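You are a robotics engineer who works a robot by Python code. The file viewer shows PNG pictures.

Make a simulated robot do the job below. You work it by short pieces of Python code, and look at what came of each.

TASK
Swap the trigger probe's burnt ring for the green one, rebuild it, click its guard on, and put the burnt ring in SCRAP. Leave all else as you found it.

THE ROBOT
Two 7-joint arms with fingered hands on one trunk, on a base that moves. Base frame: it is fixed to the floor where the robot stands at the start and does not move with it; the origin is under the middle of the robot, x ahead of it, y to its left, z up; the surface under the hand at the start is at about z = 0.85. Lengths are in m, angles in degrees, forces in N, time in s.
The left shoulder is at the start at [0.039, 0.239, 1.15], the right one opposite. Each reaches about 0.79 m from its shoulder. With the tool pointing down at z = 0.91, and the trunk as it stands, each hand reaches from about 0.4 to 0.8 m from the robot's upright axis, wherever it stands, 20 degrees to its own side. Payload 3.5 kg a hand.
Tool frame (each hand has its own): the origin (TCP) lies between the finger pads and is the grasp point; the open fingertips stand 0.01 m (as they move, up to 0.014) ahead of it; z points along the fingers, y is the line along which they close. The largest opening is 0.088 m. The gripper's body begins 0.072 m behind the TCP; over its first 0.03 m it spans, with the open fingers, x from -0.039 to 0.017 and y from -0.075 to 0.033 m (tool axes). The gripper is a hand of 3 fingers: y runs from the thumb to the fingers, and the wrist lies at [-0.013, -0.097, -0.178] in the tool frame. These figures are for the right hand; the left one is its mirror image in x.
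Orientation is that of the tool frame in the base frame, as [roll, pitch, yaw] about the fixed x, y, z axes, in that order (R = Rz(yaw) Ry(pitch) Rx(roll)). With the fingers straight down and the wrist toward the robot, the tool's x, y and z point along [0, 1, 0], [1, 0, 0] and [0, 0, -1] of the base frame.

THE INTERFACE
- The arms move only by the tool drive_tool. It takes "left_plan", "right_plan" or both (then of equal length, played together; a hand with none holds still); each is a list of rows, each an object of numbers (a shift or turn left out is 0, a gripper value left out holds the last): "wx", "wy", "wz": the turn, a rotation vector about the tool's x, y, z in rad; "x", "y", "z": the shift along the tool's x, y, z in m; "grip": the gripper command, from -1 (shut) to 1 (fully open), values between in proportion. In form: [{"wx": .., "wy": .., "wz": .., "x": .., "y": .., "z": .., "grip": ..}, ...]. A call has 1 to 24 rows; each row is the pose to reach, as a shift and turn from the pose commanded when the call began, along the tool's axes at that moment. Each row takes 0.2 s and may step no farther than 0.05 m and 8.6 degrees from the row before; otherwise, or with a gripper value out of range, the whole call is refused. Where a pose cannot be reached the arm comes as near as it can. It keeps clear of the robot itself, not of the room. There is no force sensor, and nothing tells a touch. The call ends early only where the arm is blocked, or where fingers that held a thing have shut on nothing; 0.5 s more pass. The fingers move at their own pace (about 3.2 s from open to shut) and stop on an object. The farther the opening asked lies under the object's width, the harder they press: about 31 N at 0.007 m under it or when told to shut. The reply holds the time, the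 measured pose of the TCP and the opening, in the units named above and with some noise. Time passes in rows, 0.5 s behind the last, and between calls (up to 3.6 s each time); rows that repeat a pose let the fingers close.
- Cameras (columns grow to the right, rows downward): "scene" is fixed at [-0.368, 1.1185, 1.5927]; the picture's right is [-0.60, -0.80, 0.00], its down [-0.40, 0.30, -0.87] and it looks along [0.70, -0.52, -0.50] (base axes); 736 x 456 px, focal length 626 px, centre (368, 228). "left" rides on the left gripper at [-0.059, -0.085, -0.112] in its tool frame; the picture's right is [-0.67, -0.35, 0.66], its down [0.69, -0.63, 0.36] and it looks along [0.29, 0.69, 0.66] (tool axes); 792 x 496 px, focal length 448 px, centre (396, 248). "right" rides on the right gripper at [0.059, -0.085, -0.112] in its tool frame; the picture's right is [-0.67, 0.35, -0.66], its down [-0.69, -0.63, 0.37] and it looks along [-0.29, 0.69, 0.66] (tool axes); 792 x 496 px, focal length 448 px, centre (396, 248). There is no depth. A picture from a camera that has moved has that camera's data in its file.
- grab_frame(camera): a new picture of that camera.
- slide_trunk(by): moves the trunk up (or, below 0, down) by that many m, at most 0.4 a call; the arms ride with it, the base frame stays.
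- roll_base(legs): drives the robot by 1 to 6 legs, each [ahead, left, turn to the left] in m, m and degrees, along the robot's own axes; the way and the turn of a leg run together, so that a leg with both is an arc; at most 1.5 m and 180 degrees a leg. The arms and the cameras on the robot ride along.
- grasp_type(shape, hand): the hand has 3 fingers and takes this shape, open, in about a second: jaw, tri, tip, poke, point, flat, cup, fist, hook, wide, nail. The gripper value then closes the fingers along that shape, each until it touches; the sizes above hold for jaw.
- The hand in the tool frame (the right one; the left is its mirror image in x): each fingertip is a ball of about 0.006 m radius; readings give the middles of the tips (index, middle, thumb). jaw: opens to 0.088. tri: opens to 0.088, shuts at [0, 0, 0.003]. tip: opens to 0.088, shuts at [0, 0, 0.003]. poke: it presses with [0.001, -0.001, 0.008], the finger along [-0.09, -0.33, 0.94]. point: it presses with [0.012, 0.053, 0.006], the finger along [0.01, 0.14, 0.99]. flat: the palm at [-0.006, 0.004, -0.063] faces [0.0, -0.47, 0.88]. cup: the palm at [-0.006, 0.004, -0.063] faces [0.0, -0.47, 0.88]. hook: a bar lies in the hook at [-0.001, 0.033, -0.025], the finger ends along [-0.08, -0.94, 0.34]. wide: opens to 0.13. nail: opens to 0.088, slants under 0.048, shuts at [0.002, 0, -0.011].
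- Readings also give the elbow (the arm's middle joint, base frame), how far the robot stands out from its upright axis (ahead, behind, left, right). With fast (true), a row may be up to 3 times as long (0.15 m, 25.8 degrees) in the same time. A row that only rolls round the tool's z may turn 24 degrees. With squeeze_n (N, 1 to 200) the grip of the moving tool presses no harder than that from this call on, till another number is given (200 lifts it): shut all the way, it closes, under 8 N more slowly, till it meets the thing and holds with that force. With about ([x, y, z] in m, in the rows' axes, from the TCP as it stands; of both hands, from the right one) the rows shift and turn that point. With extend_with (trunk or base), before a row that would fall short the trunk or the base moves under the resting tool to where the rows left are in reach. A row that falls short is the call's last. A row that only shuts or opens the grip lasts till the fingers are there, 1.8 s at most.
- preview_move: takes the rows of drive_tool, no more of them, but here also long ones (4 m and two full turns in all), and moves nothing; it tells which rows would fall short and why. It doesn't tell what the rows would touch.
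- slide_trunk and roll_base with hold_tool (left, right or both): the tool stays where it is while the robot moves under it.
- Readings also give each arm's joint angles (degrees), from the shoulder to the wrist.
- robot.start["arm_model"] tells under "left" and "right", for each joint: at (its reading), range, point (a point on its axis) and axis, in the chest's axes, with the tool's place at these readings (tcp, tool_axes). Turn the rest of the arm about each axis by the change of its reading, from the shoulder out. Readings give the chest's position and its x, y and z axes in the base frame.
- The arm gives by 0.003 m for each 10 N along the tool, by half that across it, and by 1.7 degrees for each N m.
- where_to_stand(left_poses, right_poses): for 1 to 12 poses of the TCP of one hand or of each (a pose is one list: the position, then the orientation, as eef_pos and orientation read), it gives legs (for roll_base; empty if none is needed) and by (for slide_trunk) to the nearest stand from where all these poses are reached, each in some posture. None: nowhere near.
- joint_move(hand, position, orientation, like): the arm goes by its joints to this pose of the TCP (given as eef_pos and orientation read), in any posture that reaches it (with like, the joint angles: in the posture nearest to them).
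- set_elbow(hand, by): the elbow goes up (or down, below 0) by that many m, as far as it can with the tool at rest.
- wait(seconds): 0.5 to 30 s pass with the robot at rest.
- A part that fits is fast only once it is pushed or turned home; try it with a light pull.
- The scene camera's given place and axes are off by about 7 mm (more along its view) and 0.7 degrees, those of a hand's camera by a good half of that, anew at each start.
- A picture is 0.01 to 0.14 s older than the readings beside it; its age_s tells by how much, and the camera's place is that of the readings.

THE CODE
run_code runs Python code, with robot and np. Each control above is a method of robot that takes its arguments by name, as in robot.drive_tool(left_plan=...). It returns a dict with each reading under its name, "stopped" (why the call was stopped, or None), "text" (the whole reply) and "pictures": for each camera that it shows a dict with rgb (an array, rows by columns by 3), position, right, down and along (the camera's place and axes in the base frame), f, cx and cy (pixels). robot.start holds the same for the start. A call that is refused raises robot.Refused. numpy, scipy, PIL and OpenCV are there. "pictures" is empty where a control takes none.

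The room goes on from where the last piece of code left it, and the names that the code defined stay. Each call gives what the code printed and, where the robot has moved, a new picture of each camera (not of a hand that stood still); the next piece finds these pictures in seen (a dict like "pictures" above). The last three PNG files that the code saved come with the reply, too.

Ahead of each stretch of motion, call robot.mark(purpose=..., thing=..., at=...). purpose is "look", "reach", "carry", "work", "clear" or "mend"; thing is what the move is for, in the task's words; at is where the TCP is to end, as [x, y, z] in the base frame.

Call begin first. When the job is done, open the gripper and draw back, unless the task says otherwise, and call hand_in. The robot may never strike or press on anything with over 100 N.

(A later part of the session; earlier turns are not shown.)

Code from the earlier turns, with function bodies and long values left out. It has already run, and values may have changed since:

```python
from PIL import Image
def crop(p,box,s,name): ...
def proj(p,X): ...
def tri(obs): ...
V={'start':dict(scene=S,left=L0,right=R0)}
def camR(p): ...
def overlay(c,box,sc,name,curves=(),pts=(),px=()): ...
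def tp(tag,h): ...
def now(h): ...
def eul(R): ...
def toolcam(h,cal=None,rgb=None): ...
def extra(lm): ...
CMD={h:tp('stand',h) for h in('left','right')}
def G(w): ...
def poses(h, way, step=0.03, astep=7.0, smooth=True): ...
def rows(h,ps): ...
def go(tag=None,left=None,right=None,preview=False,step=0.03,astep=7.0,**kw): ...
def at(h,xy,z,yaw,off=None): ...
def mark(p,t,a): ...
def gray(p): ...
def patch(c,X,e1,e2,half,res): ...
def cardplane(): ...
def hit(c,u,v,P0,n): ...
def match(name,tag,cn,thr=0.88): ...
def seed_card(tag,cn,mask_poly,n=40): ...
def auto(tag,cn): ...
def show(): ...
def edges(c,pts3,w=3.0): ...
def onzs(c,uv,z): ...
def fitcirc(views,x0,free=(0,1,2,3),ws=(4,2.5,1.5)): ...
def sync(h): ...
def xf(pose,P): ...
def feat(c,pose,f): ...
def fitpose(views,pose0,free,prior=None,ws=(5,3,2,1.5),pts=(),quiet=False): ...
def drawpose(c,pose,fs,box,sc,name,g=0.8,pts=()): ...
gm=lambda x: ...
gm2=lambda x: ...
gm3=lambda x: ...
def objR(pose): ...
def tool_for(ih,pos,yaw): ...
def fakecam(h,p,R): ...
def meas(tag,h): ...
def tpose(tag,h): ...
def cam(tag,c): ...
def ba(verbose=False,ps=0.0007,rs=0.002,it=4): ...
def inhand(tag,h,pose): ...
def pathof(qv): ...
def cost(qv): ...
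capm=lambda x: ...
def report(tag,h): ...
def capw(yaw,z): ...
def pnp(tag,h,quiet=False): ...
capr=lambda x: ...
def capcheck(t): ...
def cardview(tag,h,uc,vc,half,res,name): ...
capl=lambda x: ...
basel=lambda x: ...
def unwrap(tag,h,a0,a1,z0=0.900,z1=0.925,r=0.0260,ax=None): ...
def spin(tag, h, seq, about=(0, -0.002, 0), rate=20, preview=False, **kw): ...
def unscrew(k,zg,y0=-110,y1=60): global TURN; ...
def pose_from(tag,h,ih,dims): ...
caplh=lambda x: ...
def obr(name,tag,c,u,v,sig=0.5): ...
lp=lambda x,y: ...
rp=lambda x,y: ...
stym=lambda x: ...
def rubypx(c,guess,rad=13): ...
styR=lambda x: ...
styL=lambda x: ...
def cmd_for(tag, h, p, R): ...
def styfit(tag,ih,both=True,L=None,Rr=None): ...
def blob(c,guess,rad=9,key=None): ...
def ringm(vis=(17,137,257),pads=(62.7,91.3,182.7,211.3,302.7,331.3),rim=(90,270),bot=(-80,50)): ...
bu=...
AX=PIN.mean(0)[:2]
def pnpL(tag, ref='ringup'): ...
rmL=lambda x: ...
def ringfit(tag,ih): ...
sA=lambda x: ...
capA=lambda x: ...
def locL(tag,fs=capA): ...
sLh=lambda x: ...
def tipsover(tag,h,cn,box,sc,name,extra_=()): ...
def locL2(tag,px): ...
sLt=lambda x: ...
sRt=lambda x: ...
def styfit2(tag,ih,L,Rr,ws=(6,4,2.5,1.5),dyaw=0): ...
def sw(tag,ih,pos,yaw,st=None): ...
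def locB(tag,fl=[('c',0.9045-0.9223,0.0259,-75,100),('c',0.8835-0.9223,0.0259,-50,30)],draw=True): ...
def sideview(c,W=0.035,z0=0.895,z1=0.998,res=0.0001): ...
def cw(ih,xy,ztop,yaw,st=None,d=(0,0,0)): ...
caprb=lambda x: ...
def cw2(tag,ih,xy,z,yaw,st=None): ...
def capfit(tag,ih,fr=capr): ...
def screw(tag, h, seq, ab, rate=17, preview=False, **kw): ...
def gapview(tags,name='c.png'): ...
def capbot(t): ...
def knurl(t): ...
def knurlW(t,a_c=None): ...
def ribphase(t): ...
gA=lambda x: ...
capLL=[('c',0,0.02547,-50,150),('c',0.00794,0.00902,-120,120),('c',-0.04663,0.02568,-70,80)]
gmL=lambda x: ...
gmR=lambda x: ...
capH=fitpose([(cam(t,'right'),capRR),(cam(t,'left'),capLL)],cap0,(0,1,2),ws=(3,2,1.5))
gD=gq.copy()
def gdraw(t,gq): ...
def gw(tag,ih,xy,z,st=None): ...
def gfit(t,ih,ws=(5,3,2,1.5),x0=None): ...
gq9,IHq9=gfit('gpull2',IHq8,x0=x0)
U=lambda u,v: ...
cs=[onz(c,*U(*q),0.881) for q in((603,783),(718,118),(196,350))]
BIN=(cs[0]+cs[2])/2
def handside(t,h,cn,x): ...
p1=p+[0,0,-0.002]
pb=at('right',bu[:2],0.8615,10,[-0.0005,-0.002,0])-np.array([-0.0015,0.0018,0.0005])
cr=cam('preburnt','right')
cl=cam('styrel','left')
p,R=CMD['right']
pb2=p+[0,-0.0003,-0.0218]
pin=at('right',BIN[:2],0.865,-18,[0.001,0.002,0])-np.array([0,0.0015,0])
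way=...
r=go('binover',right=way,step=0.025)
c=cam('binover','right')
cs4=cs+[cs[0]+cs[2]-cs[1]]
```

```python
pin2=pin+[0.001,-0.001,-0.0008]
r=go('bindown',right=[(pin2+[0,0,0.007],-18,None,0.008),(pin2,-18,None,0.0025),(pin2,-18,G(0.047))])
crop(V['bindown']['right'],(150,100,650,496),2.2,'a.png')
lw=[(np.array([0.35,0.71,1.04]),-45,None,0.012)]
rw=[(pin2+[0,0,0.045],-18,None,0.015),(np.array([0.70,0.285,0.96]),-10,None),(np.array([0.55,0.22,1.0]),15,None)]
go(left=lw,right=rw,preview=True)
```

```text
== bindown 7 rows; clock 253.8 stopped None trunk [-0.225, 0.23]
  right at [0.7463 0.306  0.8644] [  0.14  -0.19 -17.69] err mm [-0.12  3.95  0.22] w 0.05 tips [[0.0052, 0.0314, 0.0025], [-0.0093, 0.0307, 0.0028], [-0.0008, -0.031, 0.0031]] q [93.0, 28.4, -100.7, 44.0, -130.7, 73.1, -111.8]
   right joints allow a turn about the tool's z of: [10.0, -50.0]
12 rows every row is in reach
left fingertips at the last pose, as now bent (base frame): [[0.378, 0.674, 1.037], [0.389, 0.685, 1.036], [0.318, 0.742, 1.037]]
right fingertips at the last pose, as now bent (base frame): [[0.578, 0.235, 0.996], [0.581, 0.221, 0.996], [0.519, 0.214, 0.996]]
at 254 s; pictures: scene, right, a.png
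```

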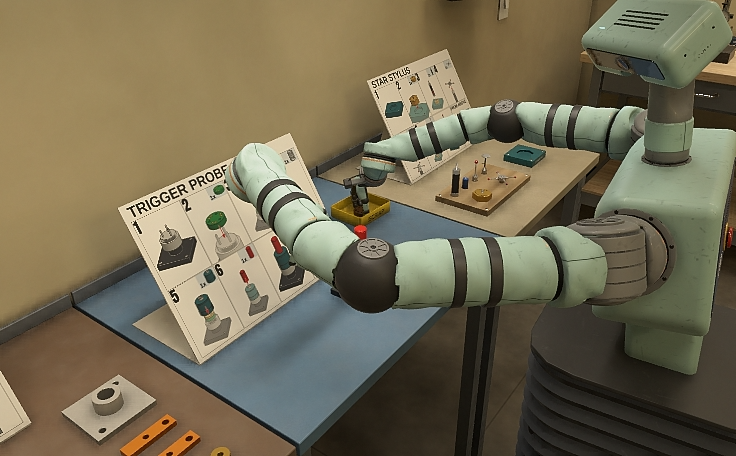

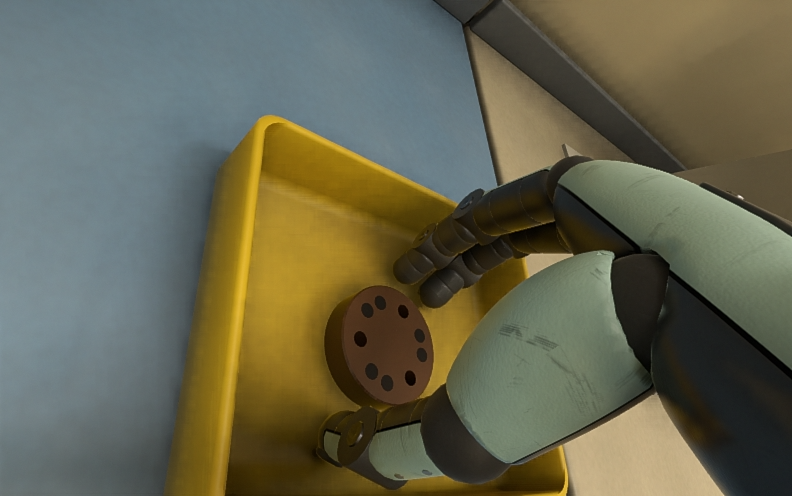

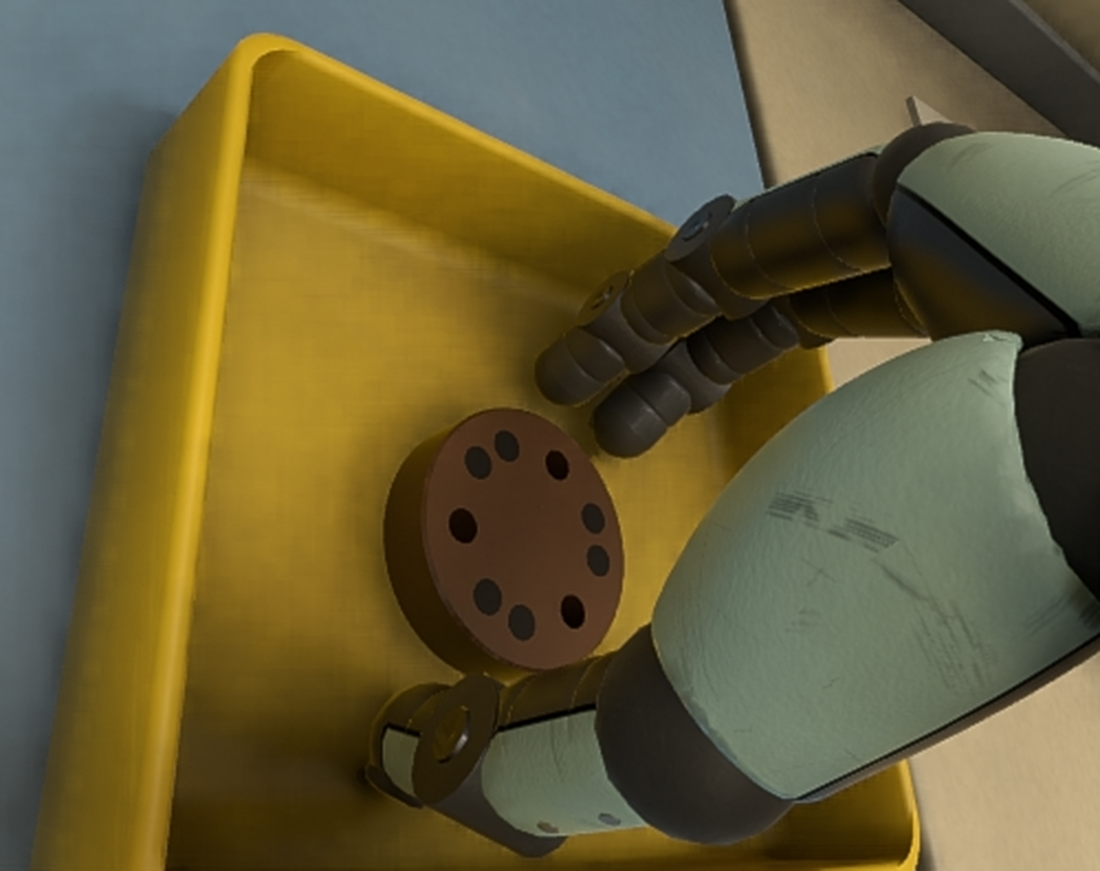

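```python
mark('clear','burnt ring',rw[-1][0])
r=go('final',left=lw,right=rw)
pnp('final','left'); c=cam('final','left')
ch_=fitpose([(c,[('c',0,0.02547,-100,100),('c',-0.04663,0.02568,-70,70)])],capH,(0,1),ws=(4,3,2,1.5))
x0=gD.copy(); x0[:5]=[*ch_[:2],0.953,0,0]; gF=fitpose([(c,gm)],x0,(2,),ws=(3,2,1.5))
u,v=np.int32(proj(c,[*AX,0.94])); crop(c,(u-100,max(0,v-80),u+100,v+90),5,'a.png')
Image.fromarray(np.vstack([robot.start['pictures']['scene']['rgb'],V['final']['scene']['rgb']])).resize((1104,1368),Image.LANCZOS).save('b.png')
```

```text
== final 12 rows; clock 256.7 stopped None trunk [-0.225, 0.23]
  left at [0.3504 0.7101 1.041 ] [  0.12   0.11 -44.96] err mm [0.39 0.11 1.01] w 0.0793 tips [[-0.0052, 0.0449, 0.003], [0.0102, 0.0449, 0.0038], [-0.0004, -0.0461, 0.0031]] q [71.2, 88.7, -54.6, 93.7, 147.9, -80.4, -25.9]
   left joints allow a turn about the tool's z of: [30.0, -140.0]
  right at [0.5485 0.2229 1.0017] [ 0.29 -0.31 15.38] err mm [-1.49  2.86  1.69] w 0.0456 tips [[0.0051, 0.0289, 0.0031], [-0.0088, 0.0294, 0.0036], [-0.0002, -0.03, 0.0028]] q [111.3, 74.4, -100.9, 125.5, -139.4, 77.4, -110.4]
   right joints allow a turn about the tool's z of: [330.0, -40.0]
final left true [0.3506 0.71   1.0414] [  0.09   0.07 -44.98] marks 8 med 0.21 true-cmd [0.64 0.02 1.36]
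pose [0.4804, 0.5006, 0.95118] tilt [0. 0.] yaw 0.0 [0.02547, 0.00794, 0.00902, -0.04663, 0.02568, 0.02546, -0.06781, 0.02589, 0.00496] med 0.19 n 65 sd [0.0002 0.0002]
pose [0.4804, 0.5006, 0.95276] tilt [0. 0.] yaw -0.07 [0.01182, 0.04506, 0.04721, 0.00986] med 0.2 n 178 sd [0.0001]
at 257 s; pictures: scene, right, left, a.png, b.png
```

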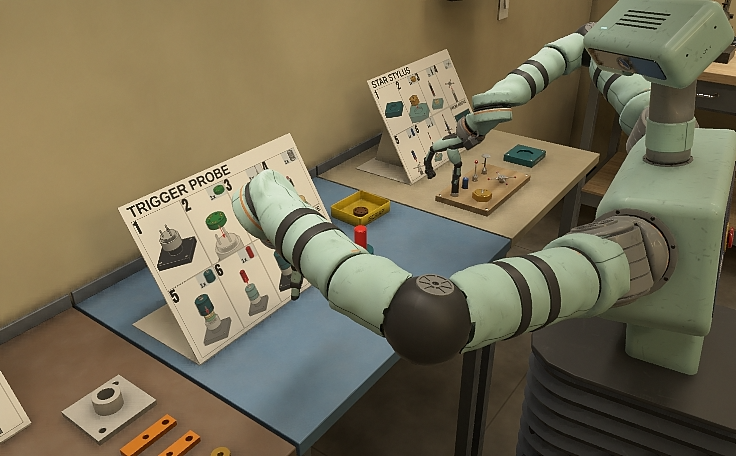

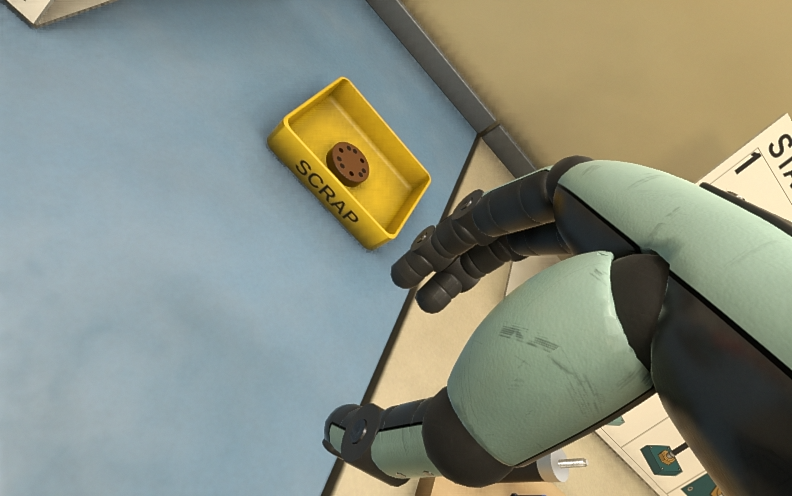

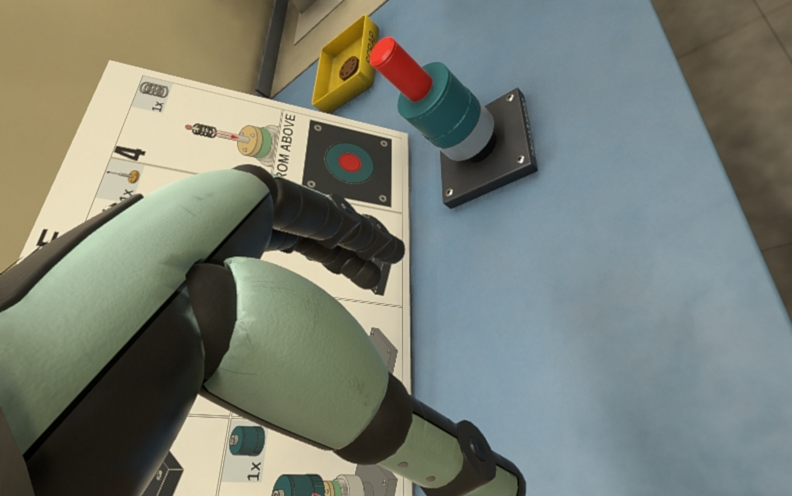

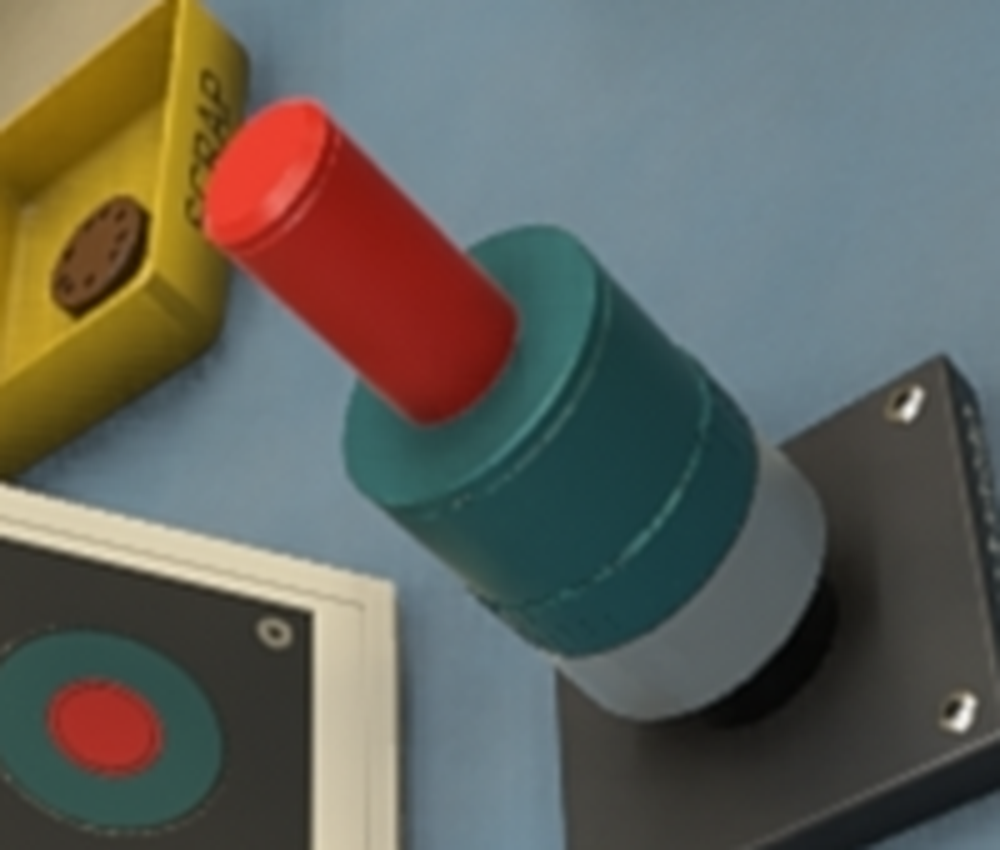

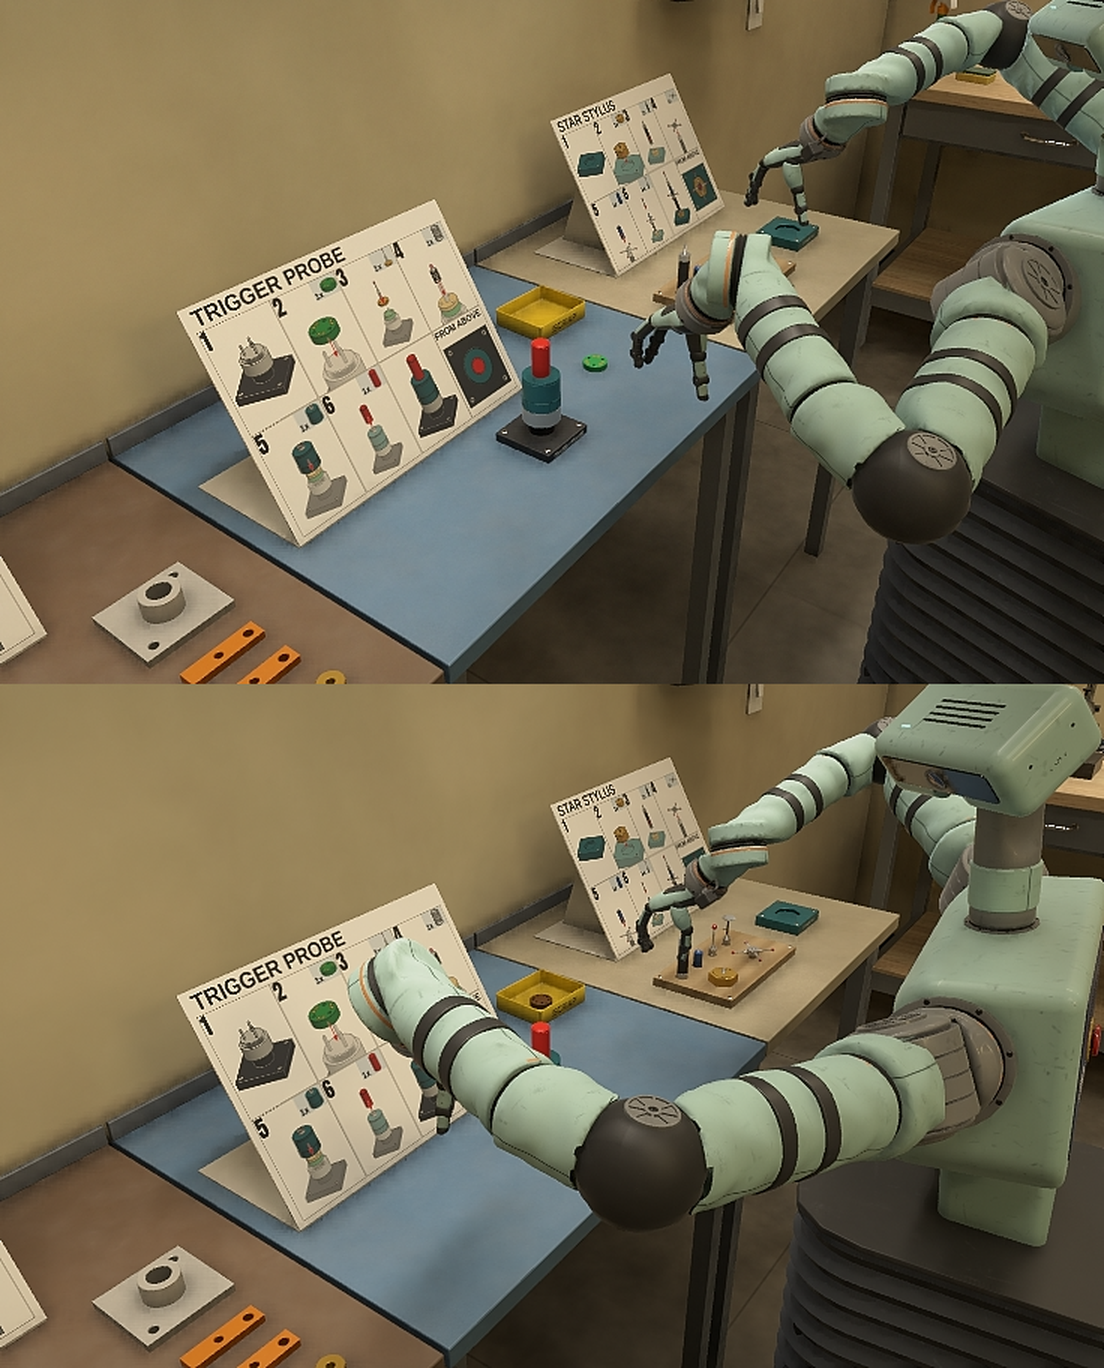

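Request:
hand_in()

```text
Handed in.
```

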